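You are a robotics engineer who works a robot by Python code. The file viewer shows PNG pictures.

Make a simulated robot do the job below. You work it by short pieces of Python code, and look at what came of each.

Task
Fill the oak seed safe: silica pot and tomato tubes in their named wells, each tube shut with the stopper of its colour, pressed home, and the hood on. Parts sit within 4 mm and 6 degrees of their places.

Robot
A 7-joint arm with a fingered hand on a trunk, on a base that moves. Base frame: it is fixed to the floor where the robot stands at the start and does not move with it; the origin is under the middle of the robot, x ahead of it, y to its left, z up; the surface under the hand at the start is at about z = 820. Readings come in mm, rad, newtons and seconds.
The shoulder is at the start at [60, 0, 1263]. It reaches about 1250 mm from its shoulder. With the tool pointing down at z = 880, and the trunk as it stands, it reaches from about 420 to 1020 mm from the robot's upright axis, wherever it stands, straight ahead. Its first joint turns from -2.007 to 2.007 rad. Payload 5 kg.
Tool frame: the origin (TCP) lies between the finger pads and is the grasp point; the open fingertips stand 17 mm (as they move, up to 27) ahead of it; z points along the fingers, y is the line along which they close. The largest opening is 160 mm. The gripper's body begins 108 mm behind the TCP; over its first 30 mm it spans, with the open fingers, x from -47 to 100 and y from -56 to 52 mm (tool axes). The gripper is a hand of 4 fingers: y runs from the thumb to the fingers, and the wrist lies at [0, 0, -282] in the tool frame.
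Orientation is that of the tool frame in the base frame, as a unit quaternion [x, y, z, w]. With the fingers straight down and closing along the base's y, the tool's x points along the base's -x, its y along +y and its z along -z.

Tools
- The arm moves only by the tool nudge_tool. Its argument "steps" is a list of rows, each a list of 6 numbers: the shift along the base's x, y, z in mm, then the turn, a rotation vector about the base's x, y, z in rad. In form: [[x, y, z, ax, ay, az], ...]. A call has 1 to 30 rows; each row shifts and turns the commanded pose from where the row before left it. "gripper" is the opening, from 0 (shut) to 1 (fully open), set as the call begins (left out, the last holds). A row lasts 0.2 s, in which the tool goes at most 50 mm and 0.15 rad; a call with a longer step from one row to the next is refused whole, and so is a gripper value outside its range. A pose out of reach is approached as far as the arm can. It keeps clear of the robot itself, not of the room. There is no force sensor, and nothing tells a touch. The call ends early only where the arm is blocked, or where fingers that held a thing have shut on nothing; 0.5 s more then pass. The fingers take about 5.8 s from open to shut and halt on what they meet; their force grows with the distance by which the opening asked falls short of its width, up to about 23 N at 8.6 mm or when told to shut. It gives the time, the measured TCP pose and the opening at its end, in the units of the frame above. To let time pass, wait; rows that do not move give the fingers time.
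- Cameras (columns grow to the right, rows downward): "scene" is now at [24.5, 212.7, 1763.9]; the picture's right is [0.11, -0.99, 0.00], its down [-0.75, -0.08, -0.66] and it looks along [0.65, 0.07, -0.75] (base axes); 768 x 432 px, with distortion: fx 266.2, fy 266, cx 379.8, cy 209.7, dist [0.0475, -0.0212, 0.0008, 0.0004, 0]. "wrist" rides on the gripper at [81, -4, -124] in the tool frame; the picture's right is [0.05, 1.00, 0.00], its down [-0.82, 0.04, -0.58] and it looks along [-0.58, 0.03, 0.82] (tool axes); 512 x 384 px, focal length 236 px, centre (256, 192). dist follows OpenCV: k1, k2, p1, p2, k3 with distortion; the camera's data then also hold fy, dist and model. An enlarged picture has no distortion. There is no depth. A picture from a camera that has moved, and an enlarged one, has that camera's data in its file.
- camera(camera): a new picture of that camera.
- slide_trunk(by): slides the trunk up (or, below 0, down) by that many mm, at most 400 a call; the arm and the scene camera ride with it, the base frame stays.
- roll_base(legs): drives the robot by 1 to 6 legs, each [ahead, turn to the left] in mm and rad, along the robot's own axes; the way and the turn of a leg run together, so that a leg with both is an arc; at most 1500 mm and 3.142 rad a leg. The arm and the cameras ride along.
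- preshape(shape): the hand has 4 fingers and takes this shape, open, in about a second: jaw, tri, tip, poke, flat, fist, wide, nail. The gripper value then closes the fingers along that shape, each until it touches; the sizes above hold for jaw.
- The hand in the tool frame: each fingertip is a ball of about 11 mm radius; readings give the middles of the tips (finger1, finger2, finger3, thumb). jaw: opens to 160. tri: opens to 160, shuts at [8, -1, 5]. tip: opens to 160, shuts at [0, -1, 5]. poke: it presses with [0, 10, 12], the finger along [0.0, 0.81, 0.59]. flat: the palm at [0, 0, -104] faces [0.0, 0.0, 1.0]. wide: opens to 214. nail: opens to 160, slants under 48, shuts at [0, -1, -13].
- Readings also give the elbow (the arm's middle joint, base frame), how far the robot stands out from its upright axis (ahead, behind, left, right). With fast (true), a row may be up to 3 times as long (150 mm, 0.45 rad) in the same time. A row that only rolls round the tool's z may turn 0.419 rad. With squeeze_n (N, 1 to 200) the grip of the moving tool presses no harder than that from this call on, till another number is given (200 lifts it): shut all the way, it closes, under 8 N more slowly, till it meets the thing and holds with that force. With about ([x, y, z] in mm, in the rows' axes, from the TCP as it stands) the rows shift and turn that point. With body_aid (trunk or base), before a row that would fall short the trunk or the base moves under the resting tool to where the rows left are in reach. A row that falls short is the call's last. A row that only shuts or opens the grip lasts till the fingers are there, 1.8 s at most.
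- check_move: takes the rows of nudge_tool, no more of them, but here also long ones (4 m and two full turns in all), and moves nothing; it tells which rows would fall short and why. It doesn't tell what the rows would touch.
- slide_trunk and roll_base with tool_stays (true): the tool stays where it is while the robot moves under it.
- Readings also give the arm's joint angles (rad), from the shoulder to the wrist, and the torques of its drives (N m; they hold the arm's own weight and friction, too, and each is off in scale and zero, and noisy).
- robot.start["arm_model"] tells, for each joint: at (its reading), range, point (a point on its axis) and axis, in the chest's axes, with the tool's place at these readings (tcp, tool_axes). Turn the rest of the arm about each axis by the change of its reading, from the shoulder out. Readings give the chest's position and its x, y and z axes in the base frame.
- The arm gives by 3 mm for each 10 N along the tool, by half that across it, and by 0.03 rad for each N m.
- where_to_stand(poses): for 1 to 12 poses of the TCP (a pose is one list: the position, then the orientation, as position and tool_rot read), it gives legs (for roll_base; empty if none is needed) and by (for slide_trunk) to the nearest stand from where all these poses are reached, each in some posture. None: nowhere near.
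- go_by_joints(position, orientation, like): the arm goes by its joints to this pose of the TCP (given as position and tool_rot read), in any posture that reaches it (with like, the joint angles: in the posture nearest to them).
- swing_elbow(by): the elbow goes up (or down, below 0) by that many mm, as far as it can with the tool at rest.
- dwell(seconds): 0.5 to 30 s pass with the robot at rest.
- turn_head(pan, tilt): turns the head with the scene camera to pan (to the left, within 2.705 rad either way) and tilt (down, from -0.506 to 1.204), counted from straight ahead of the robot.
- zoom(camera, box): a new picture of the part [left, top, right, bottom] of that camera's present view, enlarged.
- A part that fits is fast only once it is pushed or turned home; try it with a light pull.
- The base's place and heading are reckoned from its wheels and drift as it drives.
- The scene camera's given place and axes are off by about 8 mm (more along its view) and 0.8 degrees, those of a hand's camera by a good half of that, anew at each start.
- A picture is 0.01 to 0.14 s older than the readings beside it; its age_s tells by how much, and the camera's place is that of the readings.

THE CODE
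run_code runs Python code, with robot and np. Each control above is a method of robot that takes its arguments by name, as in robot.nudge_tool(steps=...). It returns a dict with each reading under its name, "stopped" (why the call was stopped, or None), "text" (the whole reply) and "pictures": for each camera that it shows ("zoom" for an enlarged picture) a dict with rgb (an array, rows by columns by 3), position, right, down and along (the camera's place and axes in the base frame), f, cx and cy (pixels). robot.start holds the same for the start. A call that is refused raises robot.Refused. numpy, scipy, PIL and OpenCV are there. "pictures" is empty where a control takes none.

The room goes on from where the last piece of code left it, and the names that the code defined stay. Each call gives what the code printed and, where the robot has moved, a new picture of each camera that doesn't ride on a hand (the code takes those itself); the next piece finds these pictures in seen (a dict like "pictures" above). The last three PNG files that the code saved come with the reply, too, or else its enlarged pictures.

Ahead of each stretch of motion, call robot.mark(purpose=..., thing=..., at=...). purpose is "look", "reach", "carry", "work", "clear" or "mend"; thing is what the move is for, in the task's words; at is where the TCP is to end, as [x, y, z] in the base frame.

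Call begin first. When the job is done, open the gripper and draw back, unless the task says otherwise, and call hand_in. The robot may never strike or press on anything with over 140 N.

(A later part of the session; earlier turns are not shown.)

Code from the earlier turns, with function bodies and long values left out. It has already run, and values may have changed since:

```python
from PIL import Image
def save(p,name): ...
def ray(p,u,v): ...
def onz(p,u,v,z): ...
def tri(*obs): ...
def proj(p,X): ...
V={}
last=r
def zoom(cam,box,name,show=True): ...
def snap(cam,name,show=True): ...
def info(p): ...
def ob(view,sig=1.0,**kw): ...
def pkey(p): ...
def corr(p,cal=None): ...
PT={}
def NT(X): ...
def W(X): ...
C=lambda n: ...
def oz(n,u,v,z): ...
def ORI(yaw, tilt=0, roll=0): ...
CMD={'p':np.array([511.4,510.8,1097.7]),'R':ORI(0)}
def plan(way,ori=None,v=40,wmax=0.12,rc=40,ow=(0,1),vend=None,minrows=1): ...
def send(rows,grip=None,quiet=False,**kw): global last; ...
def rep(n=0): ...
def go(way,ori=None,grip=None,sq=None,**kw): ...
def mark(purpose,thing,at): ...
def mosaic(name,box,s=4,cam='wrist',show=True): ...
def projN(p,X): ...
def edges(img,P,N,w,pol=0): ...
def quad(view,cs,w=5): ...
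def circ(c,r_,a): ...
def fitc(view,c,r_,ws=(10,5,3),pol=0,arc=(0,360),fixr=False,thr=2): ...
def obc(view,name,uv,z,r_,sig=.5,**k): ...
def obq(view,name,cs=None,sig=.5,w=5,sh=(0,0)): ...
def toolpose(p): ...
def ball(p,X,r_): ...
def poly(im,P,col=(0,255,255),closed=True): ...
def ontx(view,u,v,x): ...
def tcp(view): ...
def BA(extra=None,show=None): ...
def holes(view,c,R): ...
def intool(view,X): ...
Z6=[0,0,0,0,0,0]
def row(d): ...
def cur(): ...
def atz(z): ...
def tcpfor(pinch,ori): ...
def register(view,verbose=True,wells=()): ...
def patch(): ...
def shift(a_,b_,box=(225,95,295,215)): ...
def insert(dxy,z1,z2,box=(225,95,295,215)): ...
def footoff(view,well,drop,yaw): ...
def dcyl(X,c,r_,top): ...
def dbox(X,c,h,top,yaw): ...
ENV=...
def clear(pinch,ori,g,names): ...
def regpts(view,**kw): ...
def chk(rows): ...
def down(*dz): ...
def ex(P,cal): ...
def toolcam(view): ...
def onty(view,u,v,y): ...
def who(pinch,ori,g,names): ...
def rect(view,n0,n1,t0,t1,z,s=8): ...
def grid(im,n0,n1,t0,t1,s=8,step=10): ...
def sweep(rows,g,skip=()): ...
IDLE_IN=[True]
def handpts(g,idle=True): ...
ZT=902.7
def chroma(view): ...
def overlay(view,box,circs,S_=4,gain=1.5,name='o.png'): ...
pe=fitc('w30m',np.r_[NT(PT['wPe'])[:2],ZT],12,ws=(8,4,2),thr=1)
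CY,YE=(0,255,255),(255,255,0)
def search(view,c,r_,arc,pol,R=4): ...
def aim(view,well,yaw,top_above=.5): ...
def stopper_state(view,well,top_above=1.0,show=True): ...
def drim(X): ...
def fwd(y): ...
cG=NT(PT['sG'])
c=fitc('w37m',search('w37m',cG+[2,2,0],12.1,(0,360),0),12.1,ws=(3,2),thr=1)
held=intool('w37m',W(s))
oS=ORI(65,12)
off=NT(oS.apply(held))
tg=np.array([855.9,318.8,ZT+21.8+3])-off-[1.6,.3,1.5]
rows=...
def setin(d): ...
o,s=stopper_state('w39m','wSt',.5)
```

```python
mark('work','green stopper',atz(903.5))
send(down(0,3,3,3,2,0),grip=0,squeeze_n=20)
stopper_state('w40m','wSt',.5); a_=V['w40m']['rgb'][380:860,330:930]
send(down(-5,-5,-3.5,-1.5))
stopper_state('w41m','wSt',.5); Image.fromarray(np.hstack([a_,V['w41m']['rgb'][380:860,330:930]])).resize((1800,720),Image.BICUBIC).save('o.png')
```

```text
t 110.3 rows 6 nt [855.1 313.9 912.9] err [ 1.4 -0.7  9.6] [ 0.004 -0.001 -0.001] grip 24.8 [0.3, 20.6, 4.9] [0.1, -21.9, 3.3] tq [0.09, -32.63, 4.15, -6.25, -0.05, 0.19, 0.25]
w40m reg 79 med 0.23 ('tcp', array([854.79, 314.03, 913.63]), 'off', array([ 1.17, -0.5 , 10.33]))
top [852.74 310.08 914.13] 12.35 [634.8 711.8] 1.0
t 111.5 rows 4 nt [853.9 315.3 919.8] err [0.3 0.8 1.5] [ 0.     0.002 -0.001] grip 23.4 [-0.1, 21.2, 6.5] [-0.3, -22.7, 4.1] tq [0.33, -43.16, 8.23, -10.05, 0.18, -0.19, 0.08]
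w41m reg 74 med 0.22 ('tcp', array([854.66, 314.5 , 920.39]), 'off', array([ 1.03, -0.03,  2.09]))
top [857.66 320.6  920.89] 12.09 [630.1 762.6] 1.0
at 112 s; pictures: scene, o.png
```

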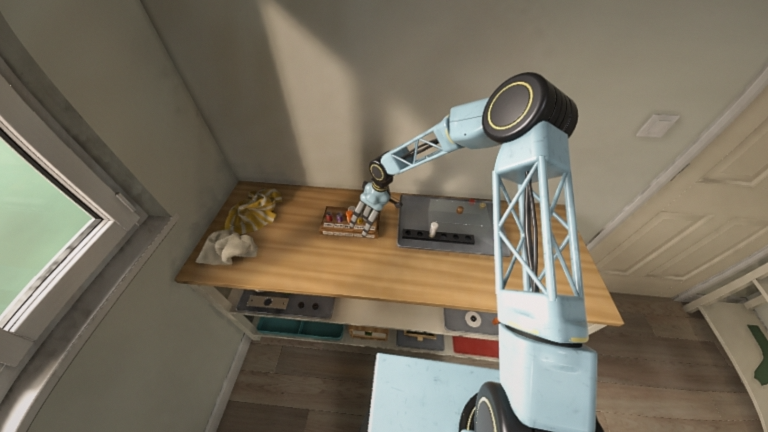

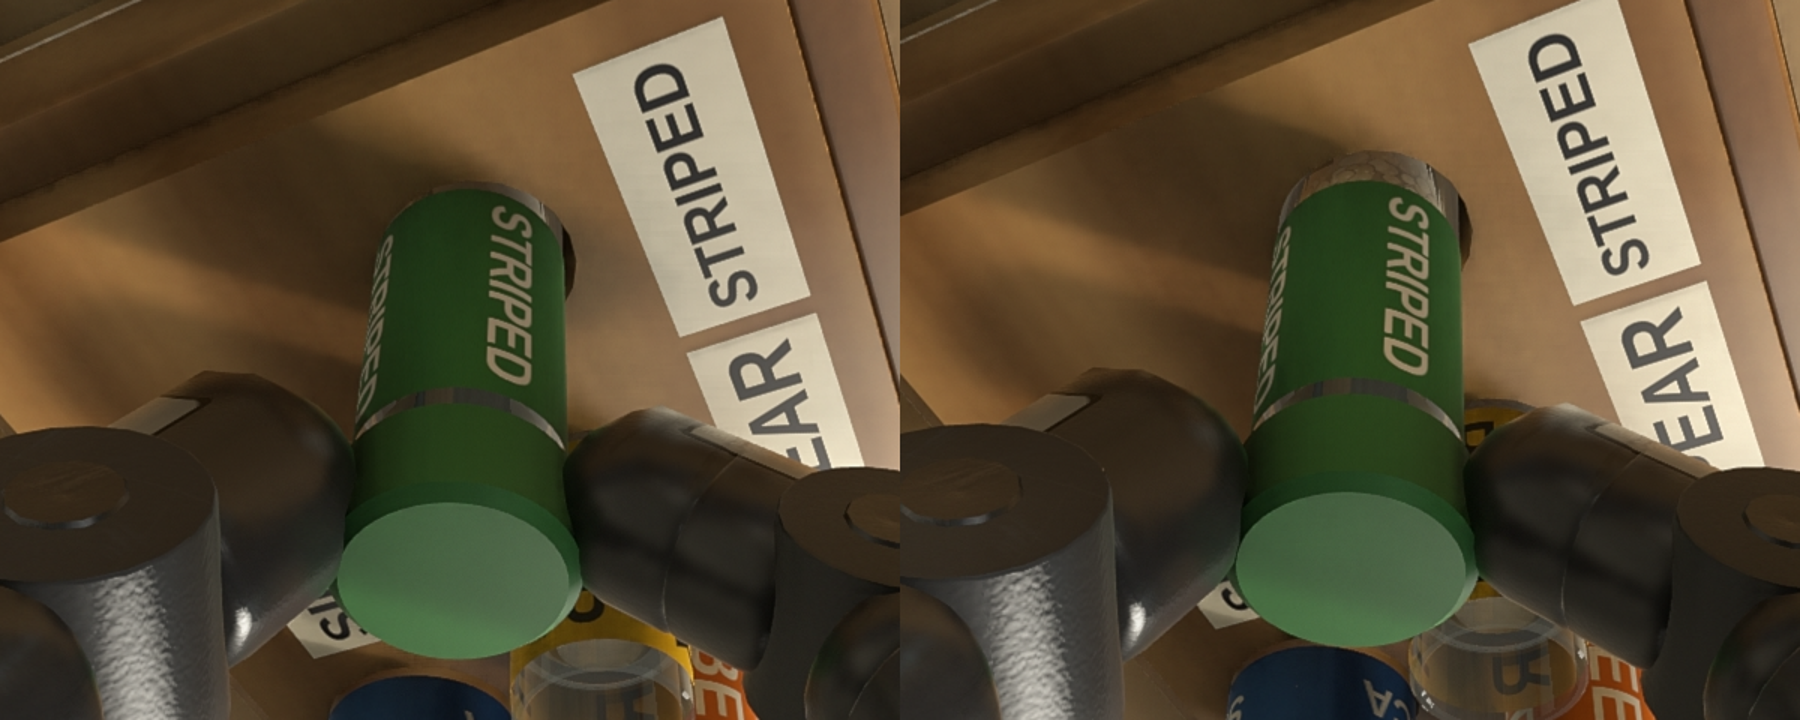

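```python
ENV['wSt']=lambda X:dcyl(X,NT(PT['wSt']),14.5,916.5)
mark('work','green stopper',atz(912)); send([row([-.6,-.3,-3.5]),row([-.4,-.2,-2.5])])
mark('clear','green stopper',atz(950)); send([Z6,Z6],grip=38)
cP=NT(PT['sP']); oV=ORI(-108,6); print(who(np.r_[cP[:2],840.3],oV,38,['hood','rim','rack','knob']))
tg=tcpfor(np.r_[cP[:2],863],oV)
mark('reach','purple stopper',tg-[0,0,23])
rows=plan([atz(965),[tg[0],tg[1]+10,965],tg+[0,0,30],tg],oV,v=45,wmax=.148,rc=[26,45,10],ow=(.04,.9)); assert sweep(rows,38,['wSt'])>5; print(len(rows),np.linalg.norm(rows[:,3:],axis=1).max())
send(chk(rows)); print(last['joint angles'])
mosaic('w42m',[0,0,512,300],4); tcp('w42m'); zoom('scene',[290,175,418,247],'s42');
```

```text
t 112.2 rows 2 nt [854.1 315.5 914.8] err [1.5 1.5 2.5] [ 0.     0.002 -0.001] grip 23.4 [-0.1, 21.2, 6.5] [-0.3, -22.7, 4.1] tq [0.08, -42.74, 7.64, -9.01, 0.21, -0.1, 0.21]
t 113.9 rows 2 nt [852.5 316.4 914.4] err [-0.1  2.4  2.1] [ 0.     0.002 -0.001] grip 39.3 [0.2, 28.3, 6.1] [-0.1, -31.7, 2.8] tq [0.14, -43.43, 8.01, -10.47, 0.22, -0.23, 0.18]
{'hood': (18.3, [30, 65, -55]), 'rim': (10.9, [-30, 95, 5]), 'rack': (66.9, [0, -44, -24]), 'knob': (55.5, [84, -4, -128])}
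{'hood': (22.4, 25), 'knob': (22.4, 18), 'wPe': (23.2, 0), 'sP': (11.6, 25)}
26 0.1472416887627335
t 119.6 rows 26 nt [ 855.4 -213.5  869.2] err [-0.   1.5  1.2] [-0.001 -0.001  0.001] grip 39.5 [0.0, 29.2, 6.1] [-0.1, -31.7, 2.8] tq [0.32, -45.38, -4.06, -11.01, 0.1, 0.06, 0.2]
[0.127, 0.956, -0.176, 1.648, 0.072, 0.555, 0.021]
w42m tcp [ 855.3 -213.9  869.6] err [-0.1  1.1  1.7] [-0.0031  0.0004  0.0031]
at 120 s; pictures: scene, s42.png
```

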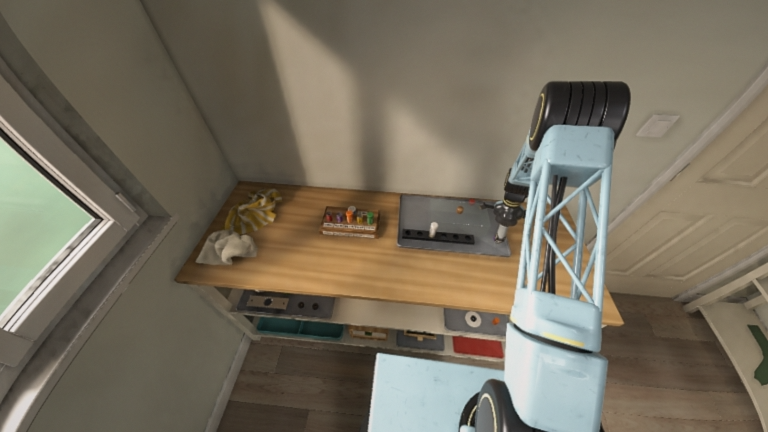

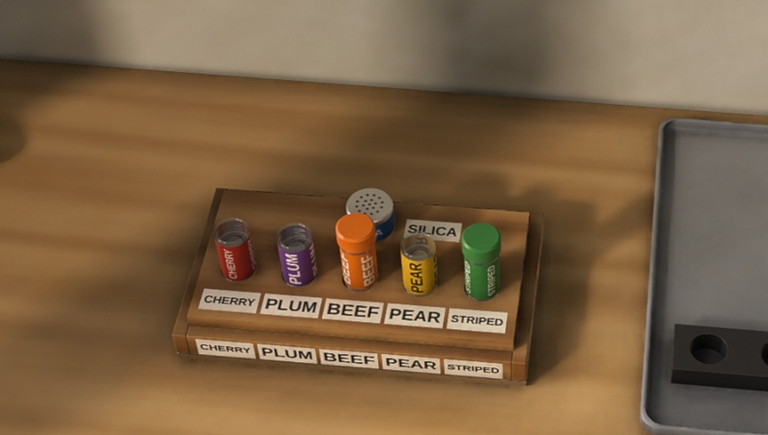

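View /workdir/runs/start0/w42m.png

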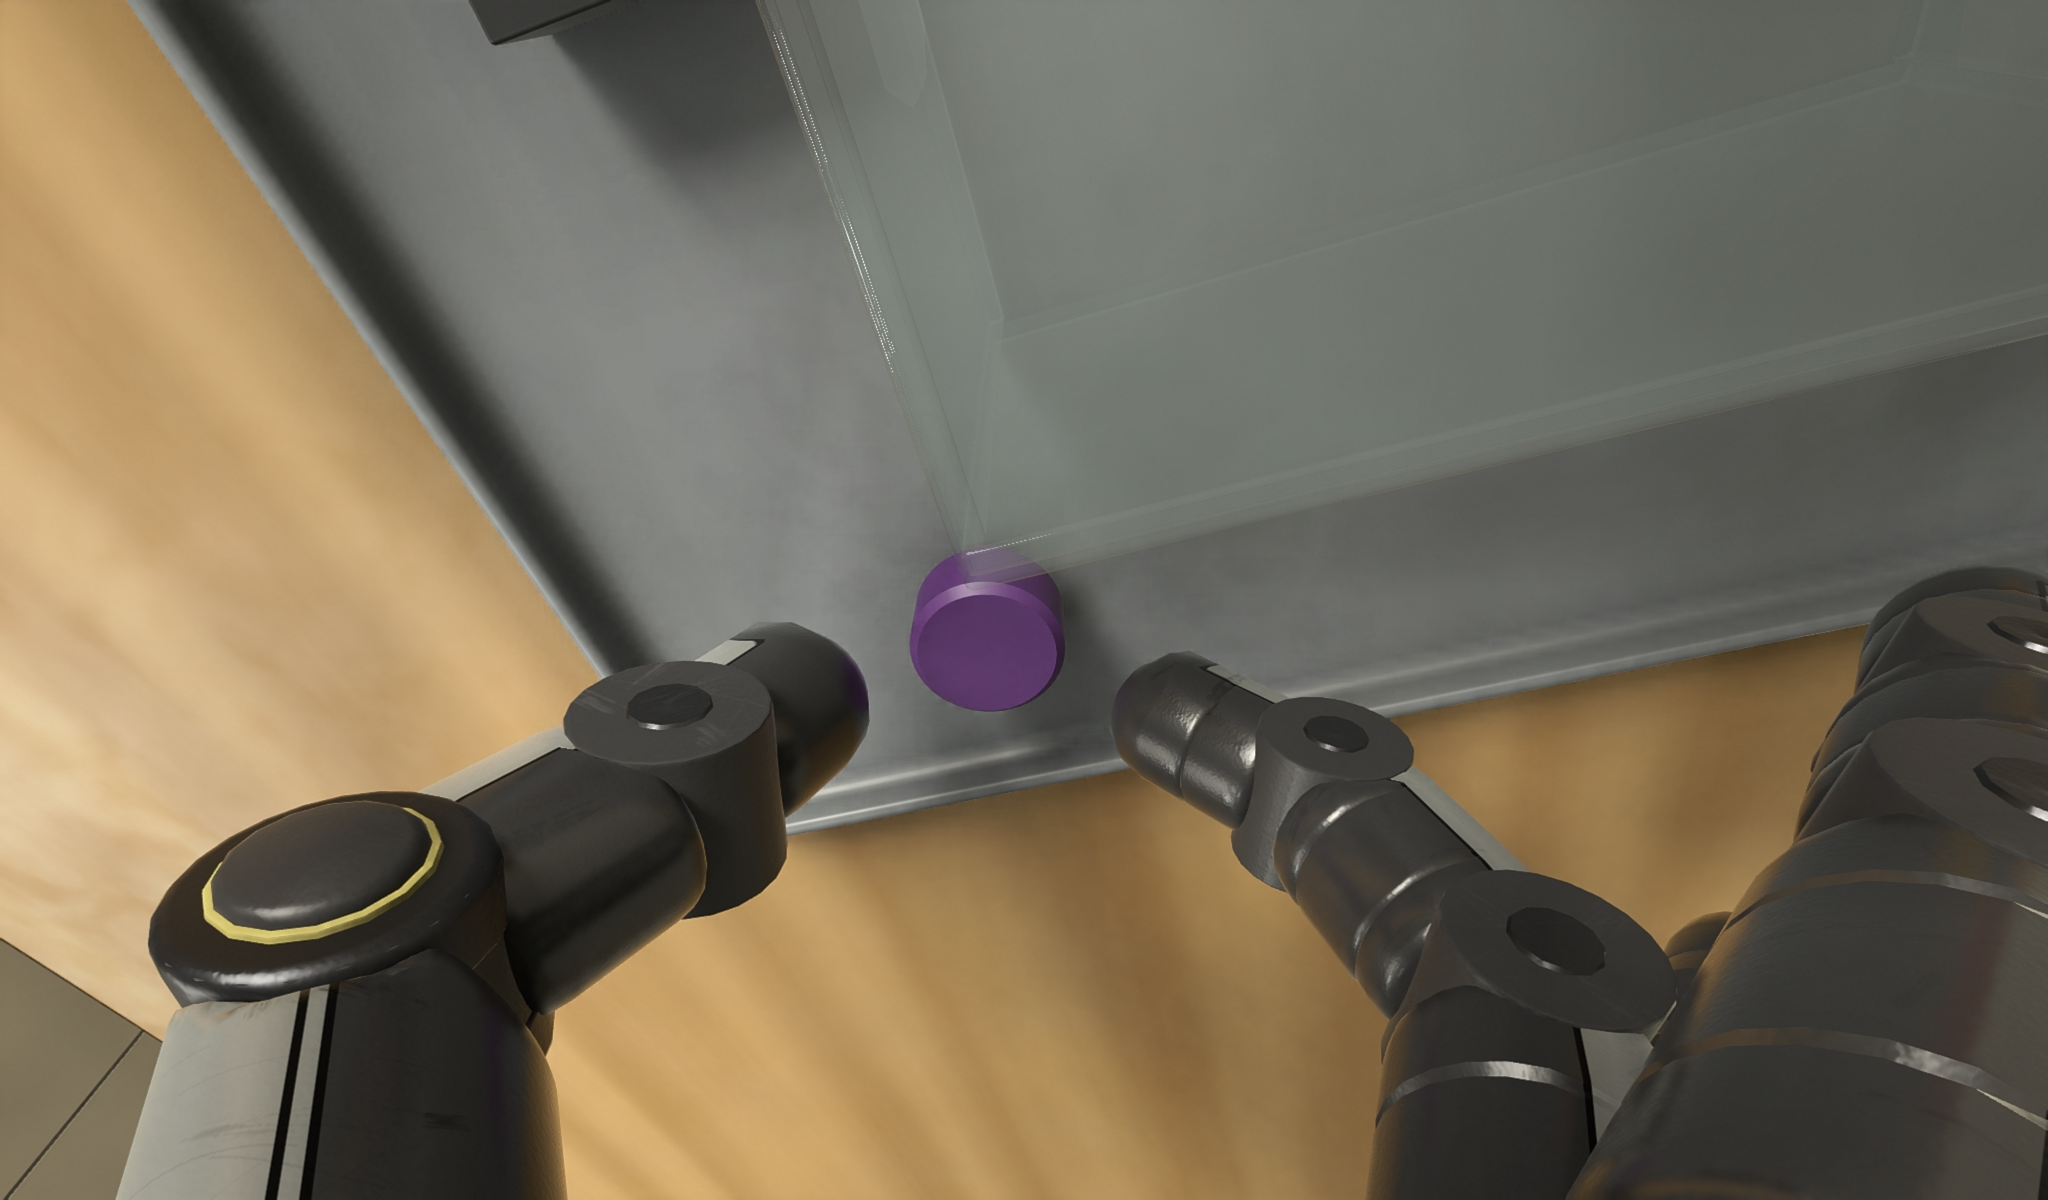

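```python
zoom('scene',[390,185,518,257],'s42t'); register('s42'); register('s30'); register('s23')
for v_ in('s23','s30','s42'): print(v_,fitc(v_,NT(PT['kB']),13,ws=(4,3),pol=1)[0].round(2))
for v_ in('s25','s42t'):
    print(v_,[fitc(v_,c_,13,ws=(4,3),pol=1)[0].round(2).tolist() for c_ in(NT(PT['kB']),[836.3,4.6,842],[837.2,-45.4,842])])
c=fitc('w42m',search('w42m',cP,12.1,(0,360),0),12.1,ws=(3,2),thr=1); print(c,cP)
for k,uv in dict(rkFR=(492,44),rkFRb=(552,35),hFR=(972,590),hFRb=(992,343)).items(): print(k,oz('w42m',*uv,PT[k][2]),NT(PT[k]).round(1))
print('rim',oz('w42m',800,831,833.5),oz('w42m',1860,626,833.5))
print('red',fitc('s42t',NT(PT['sR']),12.7,ws=(2.5,2),fixr=True)[0],fitc('s16',NT(PT['sR']),12.7,ws=(2.5,2),fixr=True)[0])
```

```text
s42 reg 214 med 0.01 
s30 reg 182 med 0.01 
s23 reg 214 med 0.02 
s23 [833.91 154.73 842.2 ]
s30 [833.97 154.73 842.2 ]
s42 [834.83 155.29 842.2 ]
s25 [[833.86, 154.62, 842.2], [836.57, 4.63, 842.0], [837.4, -45.36, 842.0]]
s42t [[835.0, 154.96, 842.2], [837.48, 4.94, 842.0], [838.25, -44.94, 842.0]]
(array([ 852.92730826, -215.47207691,  846.57277709]), np.float64(12.168529848308804), array([986.23889416, 655.45041571]), 1.0) [ 853.82035392 -215.04434042  846.57277709]
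rkFR [ 819.  -119.9  842.2] [ 819.2 -120.3  842.2]
rkFRb [ 819.4 -120.2  825. ] [ 819.2 -120.4  825. ]
hFR [ 865.9 -172.2  900.6] [ 866.1 -172.1  900.6]
hFRb [ 865.3 -172.2  824.5] [ 866.6 -172.   824.5]
rim [ 796.5 -259.6  833.5] [1008.1 -256.9  833.5]
red [1051.10714826 -133.78937433  846.55442399] [1050.32858664 -133.78570109  846.55442399]
at 120 s; pictures: s42t.png
```

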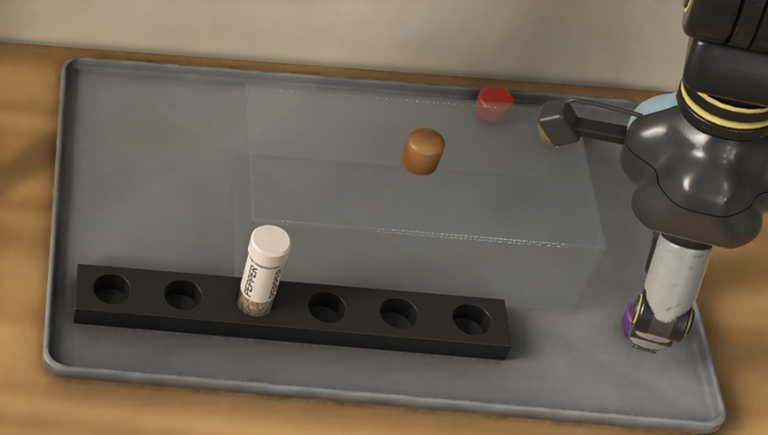

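```python
tg=tcpfor([853.0,-215.4,840.3],oV)-[-.1,1.1,1.5]+NT(oV.apply([0,-.5,0]))
mark('reach','purple stopper',tg); go([tg],v=11)
def look_stopper(view,c0,R=4):
    mosaic(view,[60,40,460,270],4); tcp(view)
    c=fitc(view,search(view,c0,12.1,(0,360),0,R),12.1,ws=(3,2),thr=1); o=NT(toolpose(V[view])[0]); pin=o+NT(CMD['R'].apply([0,-1,5]))
    print('top',c[0].round(2),round(c[1],2),c[2].round(1),c[3],'pinch',pin.round(2),'cap mid in tool',intool(view,W(c[0]-[0,0,6]))); return c[0],pin
s,pin=look_stopper('w43m',cP)
```

```text
t 120.7 rows 4 nt [ 854.2 -214.2  846.6] err [-0.   2.1  2.8] [-0.001 -0.001  0.001] grip 39.5 [0.0, 29.2, 6.1] [-0.1, -31.7, 2.8] tq [1.14, -45.59, -4.19, -10.8, -0.04, 0.08, 0.11]
w43m tcp [ 855.  -215.8  845.5] err [0.8 0.5 1.7] [-0.0025  0.0007  0.0031]
top [ 853.29 -216.37  846.57] 12.07 [742.7 579.3] 1.0 pinch [ 853.89 -216.03  840.52] cap mid in tool [-0.5  -1.47  5.  ]
at 121 s; pictures: scene, w43m.png
```

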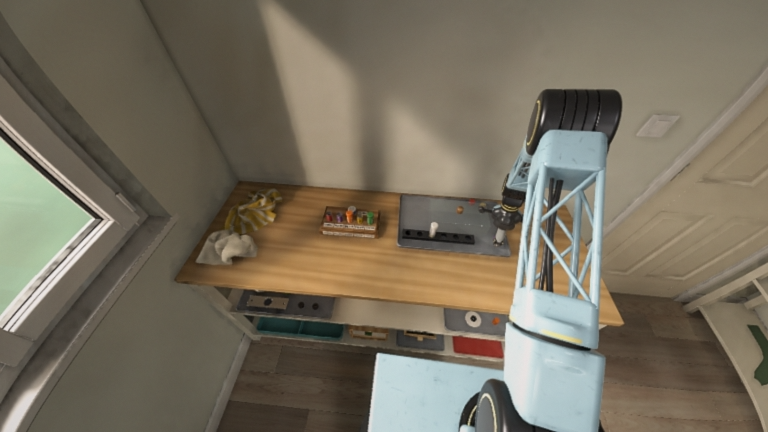

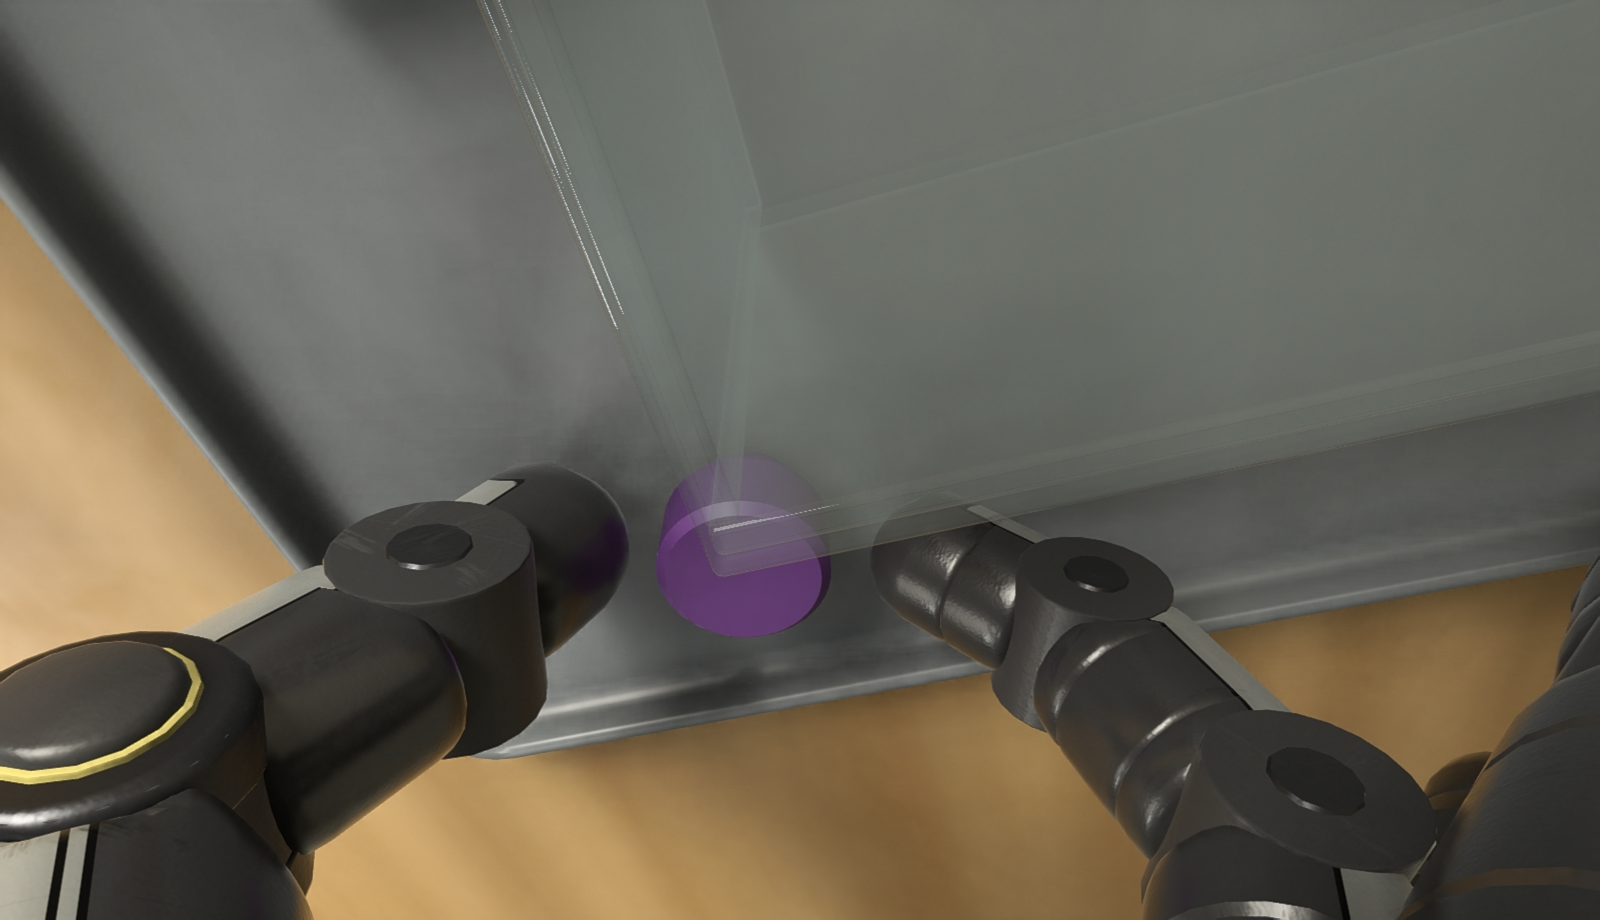

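```python
held=intool('w43m',W(s)); oS=ORI(-112,6); off=NT(oS.apply(held)); print(off); wl=NT(PT['wPl'])
tg=np.array([wl[0],wl[1],ZT+21.8+3.5])-off-[0,.5,1.0]
mark('carry','purple stopper',tg-[0,0,12])
rows=np.r_[[row([-.4,0,-.3]),Z6,Z6,Z6,Z6],plan([atz(968),[tg[0],tg[1],968],tg+[0,0,8]],oS,v=46,rc=[32,26],ow=(.18,.9)),down(5,3)]; assert sweep(rows,24,['sP'])>6; print(len(rows))
send(chk(rows),grip=19,squeeze_n=14); ENV.pop('sP'); print(last['joint angles'])
mosaic('w44m',[90,0,450,300],4); register('w44m'); tb,st,pl=aim('w44m','wPl',-112,off[2]); zoom('scene',[290,175,418,247],'s44');
```

```text
[-1.74969001 -0.40651801  1.08384869]
{'hood': (19.6, 0), 'knob': (24.7, 12), 'wC': (22.1, 26), 'wPl': (9.5, 26), 'wB': (15.3, 26), 'rim': (11.3, 0)}
27
t 127.5 rows 27 nt [853.9 453.5 926.8] err [-0.4  2.4  1.2] [ 0.001 -0.002  0.008] grip 23.6 [0.5, 21.6, 7.0] [-0.4, -22.9, 4.5] tq [0.44, -50.94, -4.05, -14.59, -0.05, 0.21, 0.28]
[-0.719, 1.073, -0.187, 1.199, 0.133, 0.965, 0.92]
w44m reg 110 med 0.15 ('tcp', array([855.41, 452.42, 927.77]), 'off', array([1.11, 1.24, 2.15]))
tube [852.22 450.   898.5 ] 1.0 well [853.  451.3 860.9] top [854.98 451.73 928.88] 12.1 1.0 plug [853.62 453.34 907.08] 1.0 pinch [853.83 452.49 922.82]
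at 127 s; pictures: scene, w44m.png, o.png, s44.png
```

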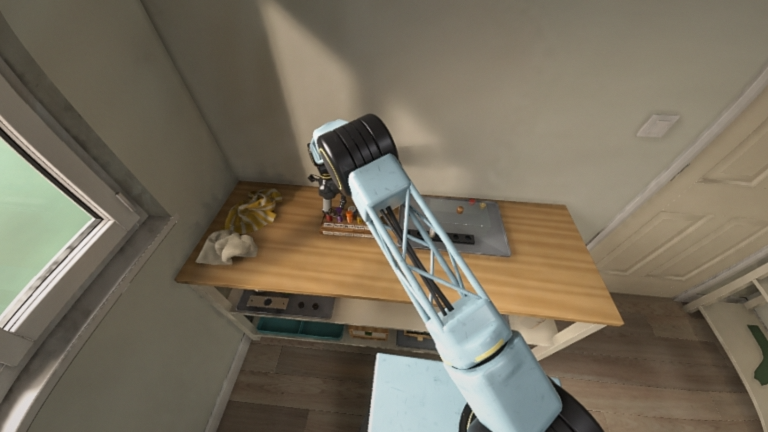

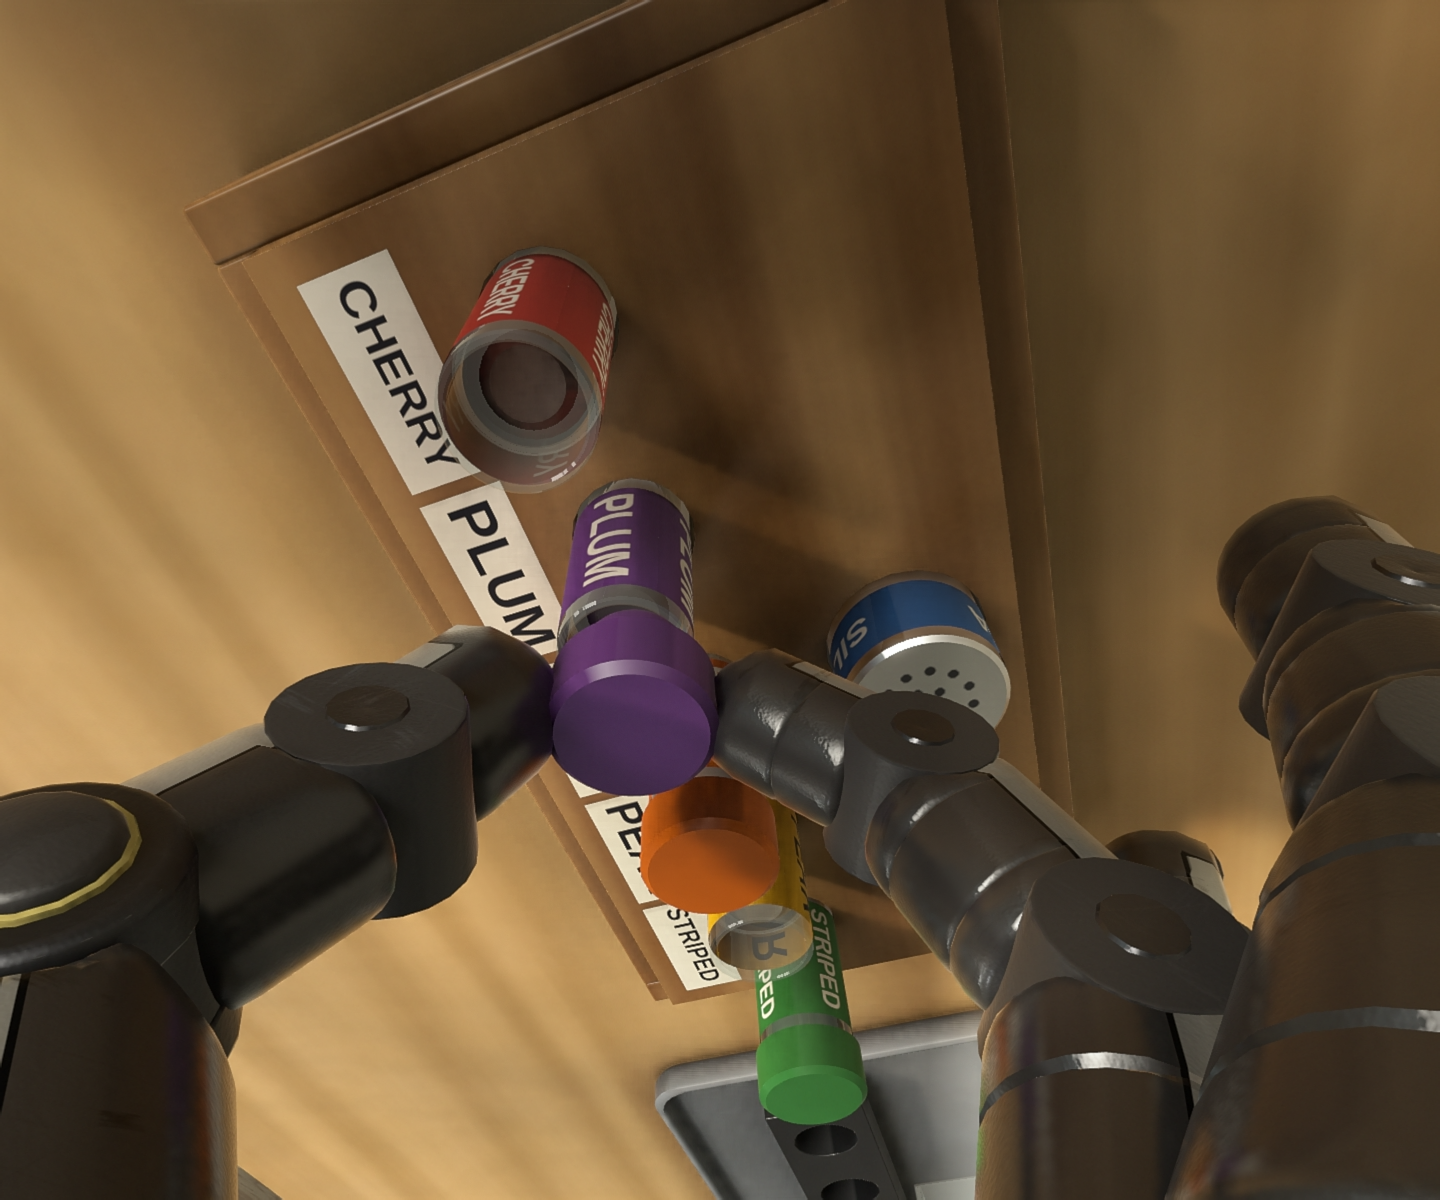

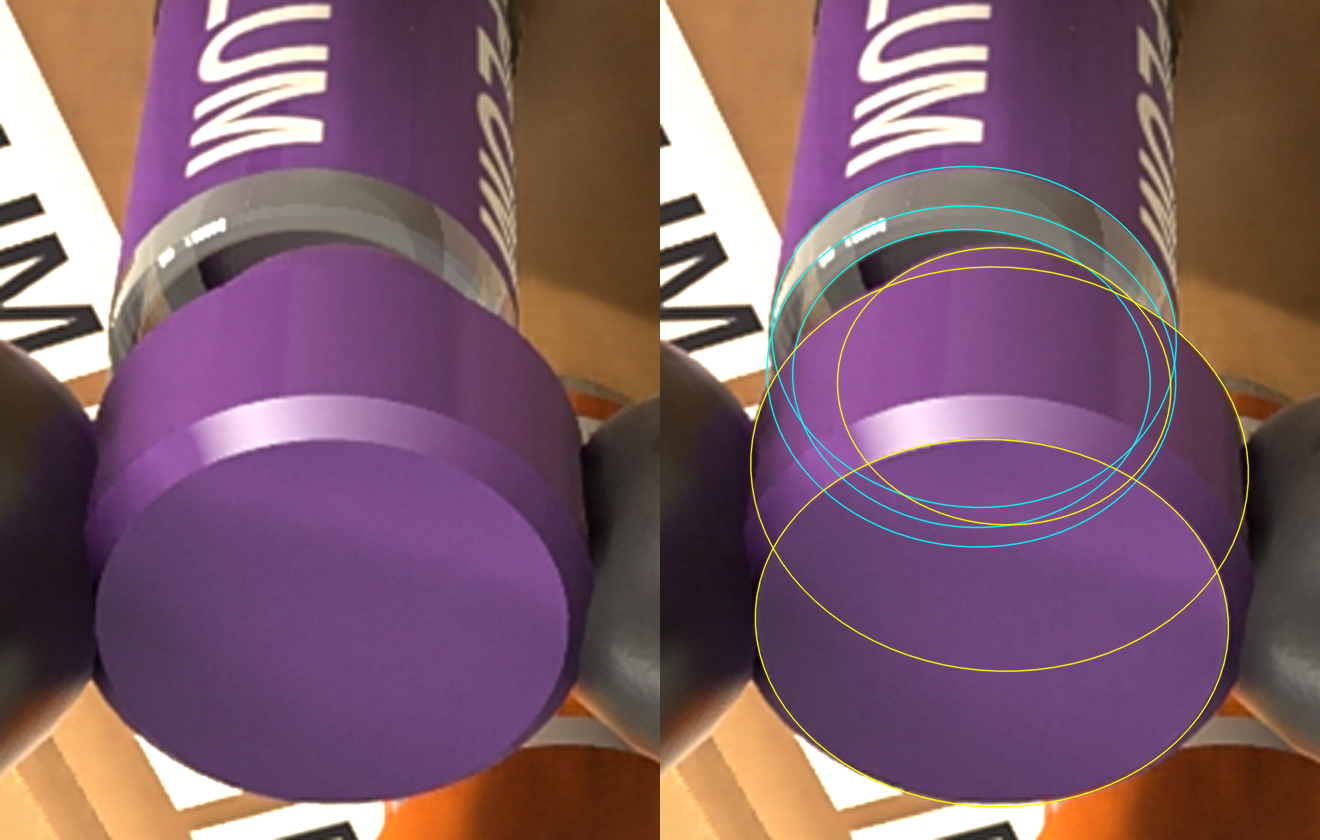

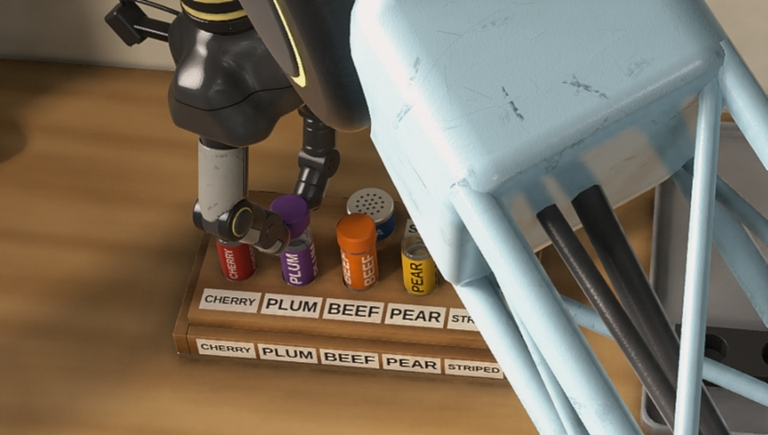

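```python
TOP={'C':fitc('w44m',search('w44m',np.r_[NT(PT['wC'])[:2],ZT],12.05,(0,360),0,3),12.05,ws=(3,2),thr=1)[0],'Pe':pe[0]}; print(TOP)
dz=914.3-cur()[2]; send([row([-2.9,-2.0,-.8])]+[row([0,0,(dz+.8)/3])]*3); o,s=stopper_state('w45m','wPl',1.1)
```

```text
{'C': array([852.35950947, 495.87355611, 902.7       ]), 'Pe': array([855.15228171, 363.69459687, 902.7       ])}
t 129.1 rows 4 nt [850.9 450.  915.5] err [-0.5  0.8  1.2] [ 0.001 -0.002  0.008] grip 23.6 [0.5, 21.6, 7.0] [-0.4, -22.9, 4.5] tq [0.83, -50.58, -3.87, -13.34, -0.09, 0.16, 0.14]
w45m reg 112 med 0.17 ('tcp', array([852.57, 449.97, 916.39]), 'off', array([1.17, 0.8 , 2.09]))
top [852.1  449.16 917.49] 12.11 [631.2 739.2] 1.0
at 129 s; pictures: scene, o.png
```

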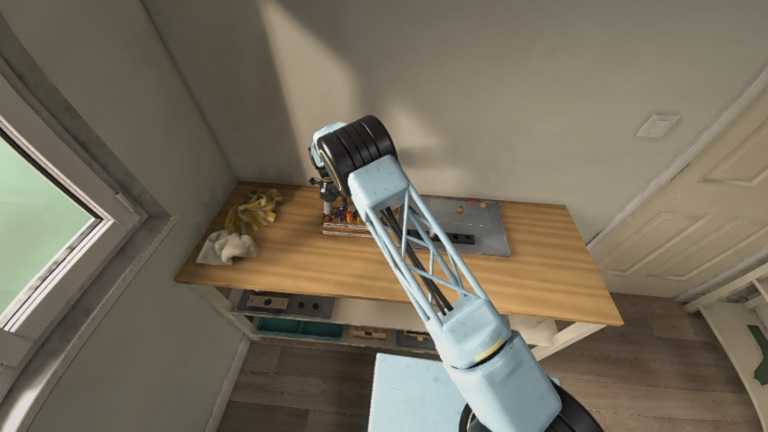

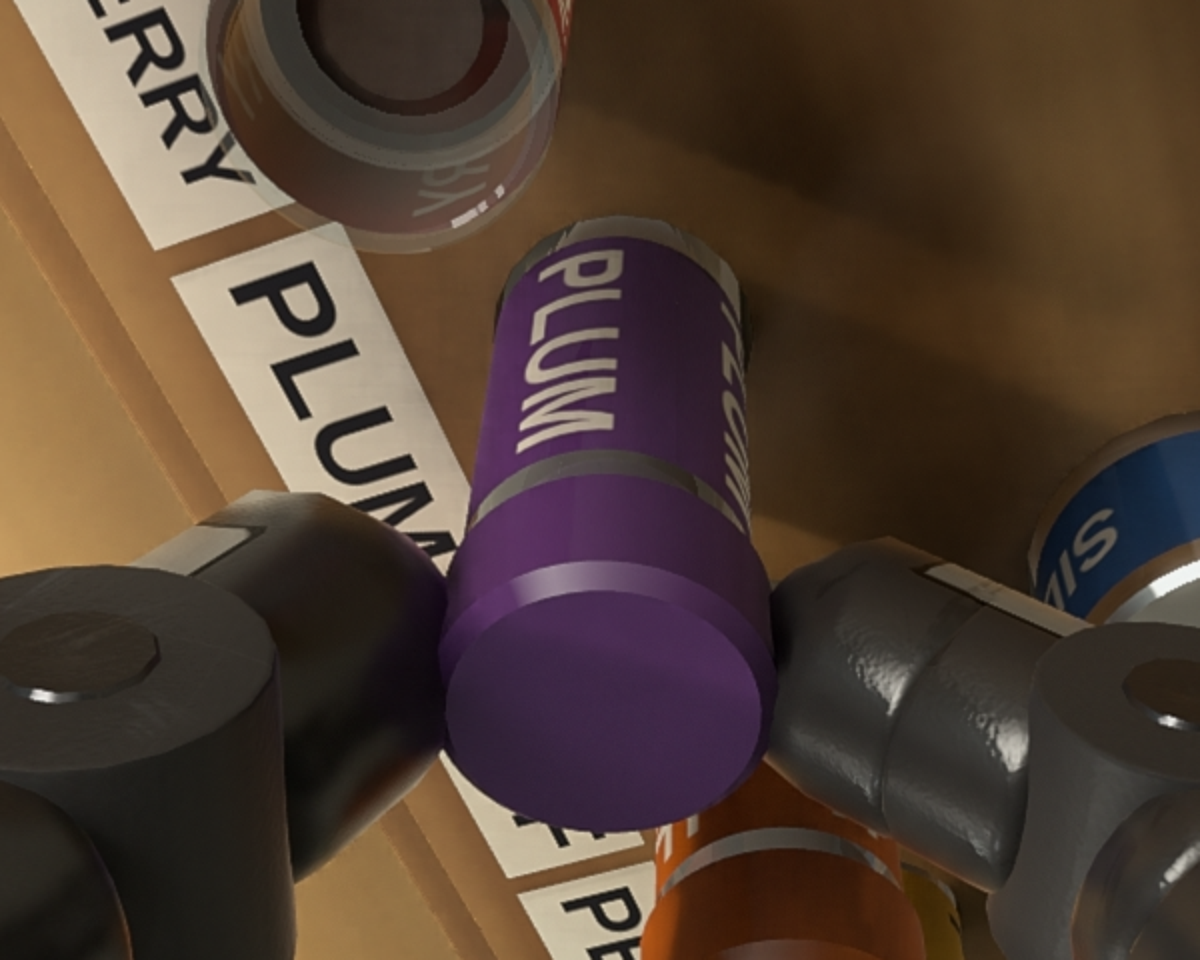

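```python
mark('work','purple stopper',atz(903.3))
send(np.r_[down(0),[row([.3,.5,-3])],down(3,3,2,0,-5,-5,-3.5,-1.5)],grip=0,squeeze_n=20)
stopper_state('w46m','wPl',1.1)
ENV['wPl']=lambda X:dcyl(X,NT(PT['wPl']),14.5,916.5)
cY=NT(PT['sY'])+[.6,.2,0];cR=NT(PT['sR'])+[.6,.2,0]
ENV['sY']=lambda X:dcyl(X,cY,13.6,846.2);ENV['sR']=lambda X:dcyl(X,cR,13.6,846.2)
ENV['hood']=lambda X:dbox(X,[928,-51.9],[64.7,119.3],900.7,.021)
def drim(X):
    eb=np.abs(X[:,0]-(1066.4+.02*(185-X[:,1]))); el=np.abs(X[:,1]-(201.5+.018*(X[:,0]-1040))); er=np.abs(X[:,1]-(-254.7+.018*(X[:,0]-1040))); ef=np.abs(X[:,0]-(770+.021*(185-X[:,1])))
    e=np.maximum(np.min([eb,el,er,ef],0)-1.8,0); return np.hypot(e,np.maximum(X[:,2]-836,0))
ENV['rim']=drim; ENV['floor']=lambda X:X[:,2]-824.6+20
IDLE_IN[0]=False
for rl in(-7,-5,-3,0):
  for e in (0,-2):
    out=[]
    for y in range(108,140,1):
        for tl in range(-20,3,1): out.append((min(clear(np.r_[cY[:2],840.3]-e*fwd(y),ORI(y,tl,rl),32,['wall','hood','sR']).values()),y,tl))
    b=max(out); print('roll',rl,'e',e,b,who(np.r_[cY[:2],840.3]-e*fwd(b[1]),ORI(b[1],b[2],rl),32,['wall','hood','sR','rim','floor']))
```

```text
t 131.4 rows 10 nt [850.8 448.7 918.5] err [-0.9 -1.   0.2] [ 0.001 -0.005  0.008] grip 23.8 [0.5, 21.6, 7.0] [-0.2, -22.6, 3.1] tq [0.52, -49.78, -3.78, -14.31, -0.08, 0.38, 0.1]
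w46m reg 110 med 0.05 ('tcp', array([852.54, 450.01, 919.31]), 'off', array([0.84, 0.34, 1.01]))
top [852.16 448.88 920.41] 12.06 [632.5 740.7] 1.0
roll -7 e 0 (5.3, 121, -5) {'wall': (5.3, [0, -60, -55]), 'hood': (5.8, [-30, 66, -75]), 'sR': (5.3, [0, -31, -2]), 'rim': (4.0, [30, 124, -14]), 'floor': (20.4, [0, 26, 6])}
roll -7 e -2 (4.2, 120, -2) {'wall': (4.2, [0, -60, -55]), 'hood': (7.0, [-30, 66, -75]), 'sR': (4.3, [0, -31, -2]), 'rim': (1.1, [30, 124, -14]), 'floor': (20.4, [0, 26, 6])}
roll -5 e 0 (4.4, 122, -6) {'wall': (4.4, [0, -60, -55]), 'hood': (5.9, [-30, 66, -75]), 'sR': (4.4, [0, -32, -5]), 'rim': (4.7, [0, -28, 4]), 'floor': (21.3, [0, 26, 6])}
roll -5 e -2 (3.3, 121, -3) {'wall': (3.3, [0, -60, -55]), 'hood': (7.0, [-30, 71, -70]), 'sR': (3.4, [0, -31, -2]), 'rim': (5.4, [0, -28, 4]), 'floor': (21.3, [0, 26, 6])}
roll -3 e 0 (3.5, 122, -8) {'wall': (3.5, [0, -60, -55]), 'hood': (3.5, [-30, 71, -70]), 'sR': (3.6, [0, -32, -5]), 'rim': (4.3, [0, -28, 4]), 'floor': (22.3, [0, 26, 6])}
roll -3 e -2 (2.6, 121, -6) {'wall': (2.9, [0, -60, -55]), 'hood': (3.1, [-30, 71, -70]), 'sR': (2.6, [0, -32, -5]), 'rim': (4.9, [0, -28, 4]), 'floor': (22.3, [0, 26, 6])}
roll 0 e 0 (2.1, 123, -10) {'wall': (2.5, [0, -60, -55]), 'hood': (2.5, [-30, 71, -70]), 'sR': (2.1, [0, -34, -8]), 'rim': (3.9, [0, -28, 4]), 'floor': (23.7, [0, 26, 6])}
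roll 0 e -2 (1.3, 122, -7) {'wall': (1.3, [0, -60, -55]), 'hood': (3.7, [-30, 71, -70]), 'sR': (1.3, [0, -32, -5]), 'rim': (4.6, [0, -28, 4]), 'floor': (23.7, [0, 26, 6])}
at 131 s; pictures: scene, o.png
```

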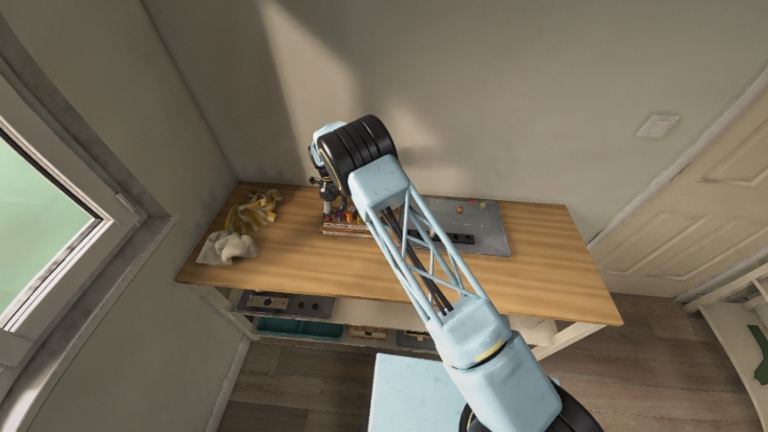

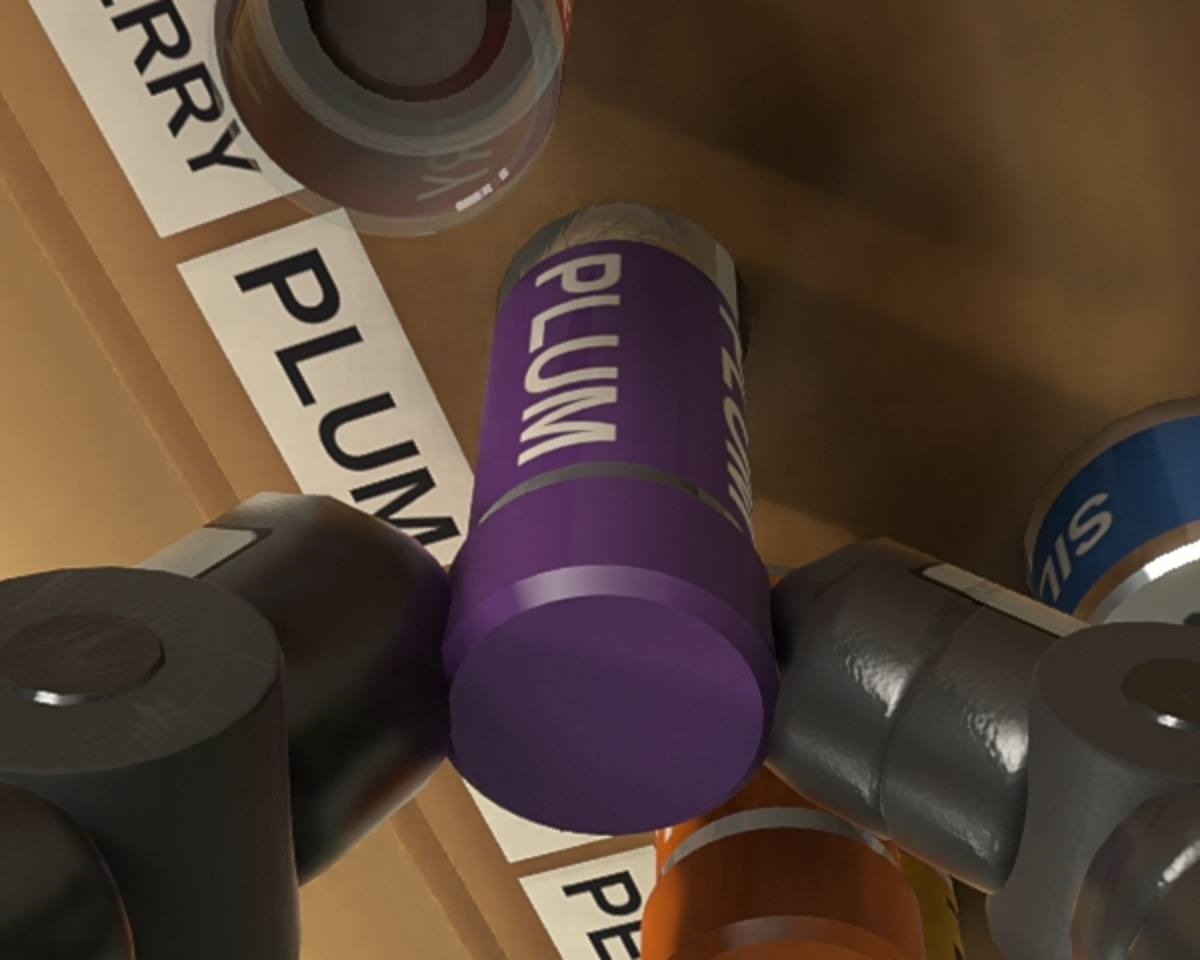

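```python
ENV.pop('floor')
mark('work','purple stopper',atz(912)); send([row([.3,.5,-3.3]),row([.2,.3,-2.2])])
mark('clear','purple stopper',atz(950)); send([Z6],grip=33)
oY=ORI(-236,-8,-4); pinY=np.r_[cY[:2],840.2]-1.5*fwd(-236); print(who(pinY,oY,33,['wall','hood','sR','rim']))
tg=tcpfor(pinY+[-3,0,26],oY)-[.5,.8,1.5]
mark('reach','yellow stopper',tg-[0,0,26]); IDLE_IN[0]=True
rows=plan([atz(968),[950,-130,968],[tg[0]-5,tg[1]-3,950],tg+[0,0,30],tg],oY,v=45,wmax=.148,rc=[26,60,35,10],ow=(.05,.8)); assert sweep(rows,33,['wPl'])>3; print(len(rows),np.linalg.norm(rows[:,3:],axis=1).max())
send(chk(rows)); print(last['joint angles'],last['stands out'])
mosaic('w47m',[0,0,512,300],4); tcp('w47m'); zoom('scene',[290,175,418,247],'s47');
```

```text
t 132.2 rows 2 nt [851.2 452.5 914.2] err [-1.   2.   1.4] [ 0.001 -0.005  0.008] grip 23.8 [0.5, 21.6, 7.0] [-0.2, -22.6, 3.1] tq [-0.11, -50.41, -3.99, -13.54, -0.03, 0.21, 0.13]
t 133.7 rows 1 nt [852.2 452.8 914. ] err [0.  2.3 1.2] [ 0.001 -0.002  0.008] grip 32.9 [0.2, 27.4, 5.9] [0.2, -29.2, 4.4] tq [0.18, -51.27, -4.13, -14.73, -0.12, 0.2, 0.13]
{'wall': (4.7, [0, -61, -55]), 'hood': (6.9, [-30, 66, -75]), 'sR': (4.1, [0, -33, -5]), 'rim': (3.8, [0, -29, 4])}
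{'hood': (10.5, 21), 'knob': (24.3, 14), 'wall': (8.2, 20), 'sil': (23.6, 0), 'wC': (20.7, 0), 'wB': (14.3, 0), 'sR': (16.1, 21), 'sY': (11.3, 21), 'rim': (15.2, 21)}
22 0.1465436448632927
t 139.4 rows 22 nt [1028.9 -179.8  871.8] err [-0.1  2.1  2.3] [-0.004  0.002  0.005] grip 32.7 [0.2, 27.4, 5.9] [0.2, -29.2, 4.4] tq [0.27, -49.91, -10.24, -12.47, -0.12, -0.02, 0.12]
[-0.131, 1.203, -0.579, 1.237, 0.726, 0.745, 1.946] [979.0, 310.0, 350.0, 350.0]
w47m tcp [1029.4 -180.3  872.9] err [0.5 1.6 3.4] [-0.003   0.0005  0.0069]
at 139 s; pictures: scene, s47.png
```

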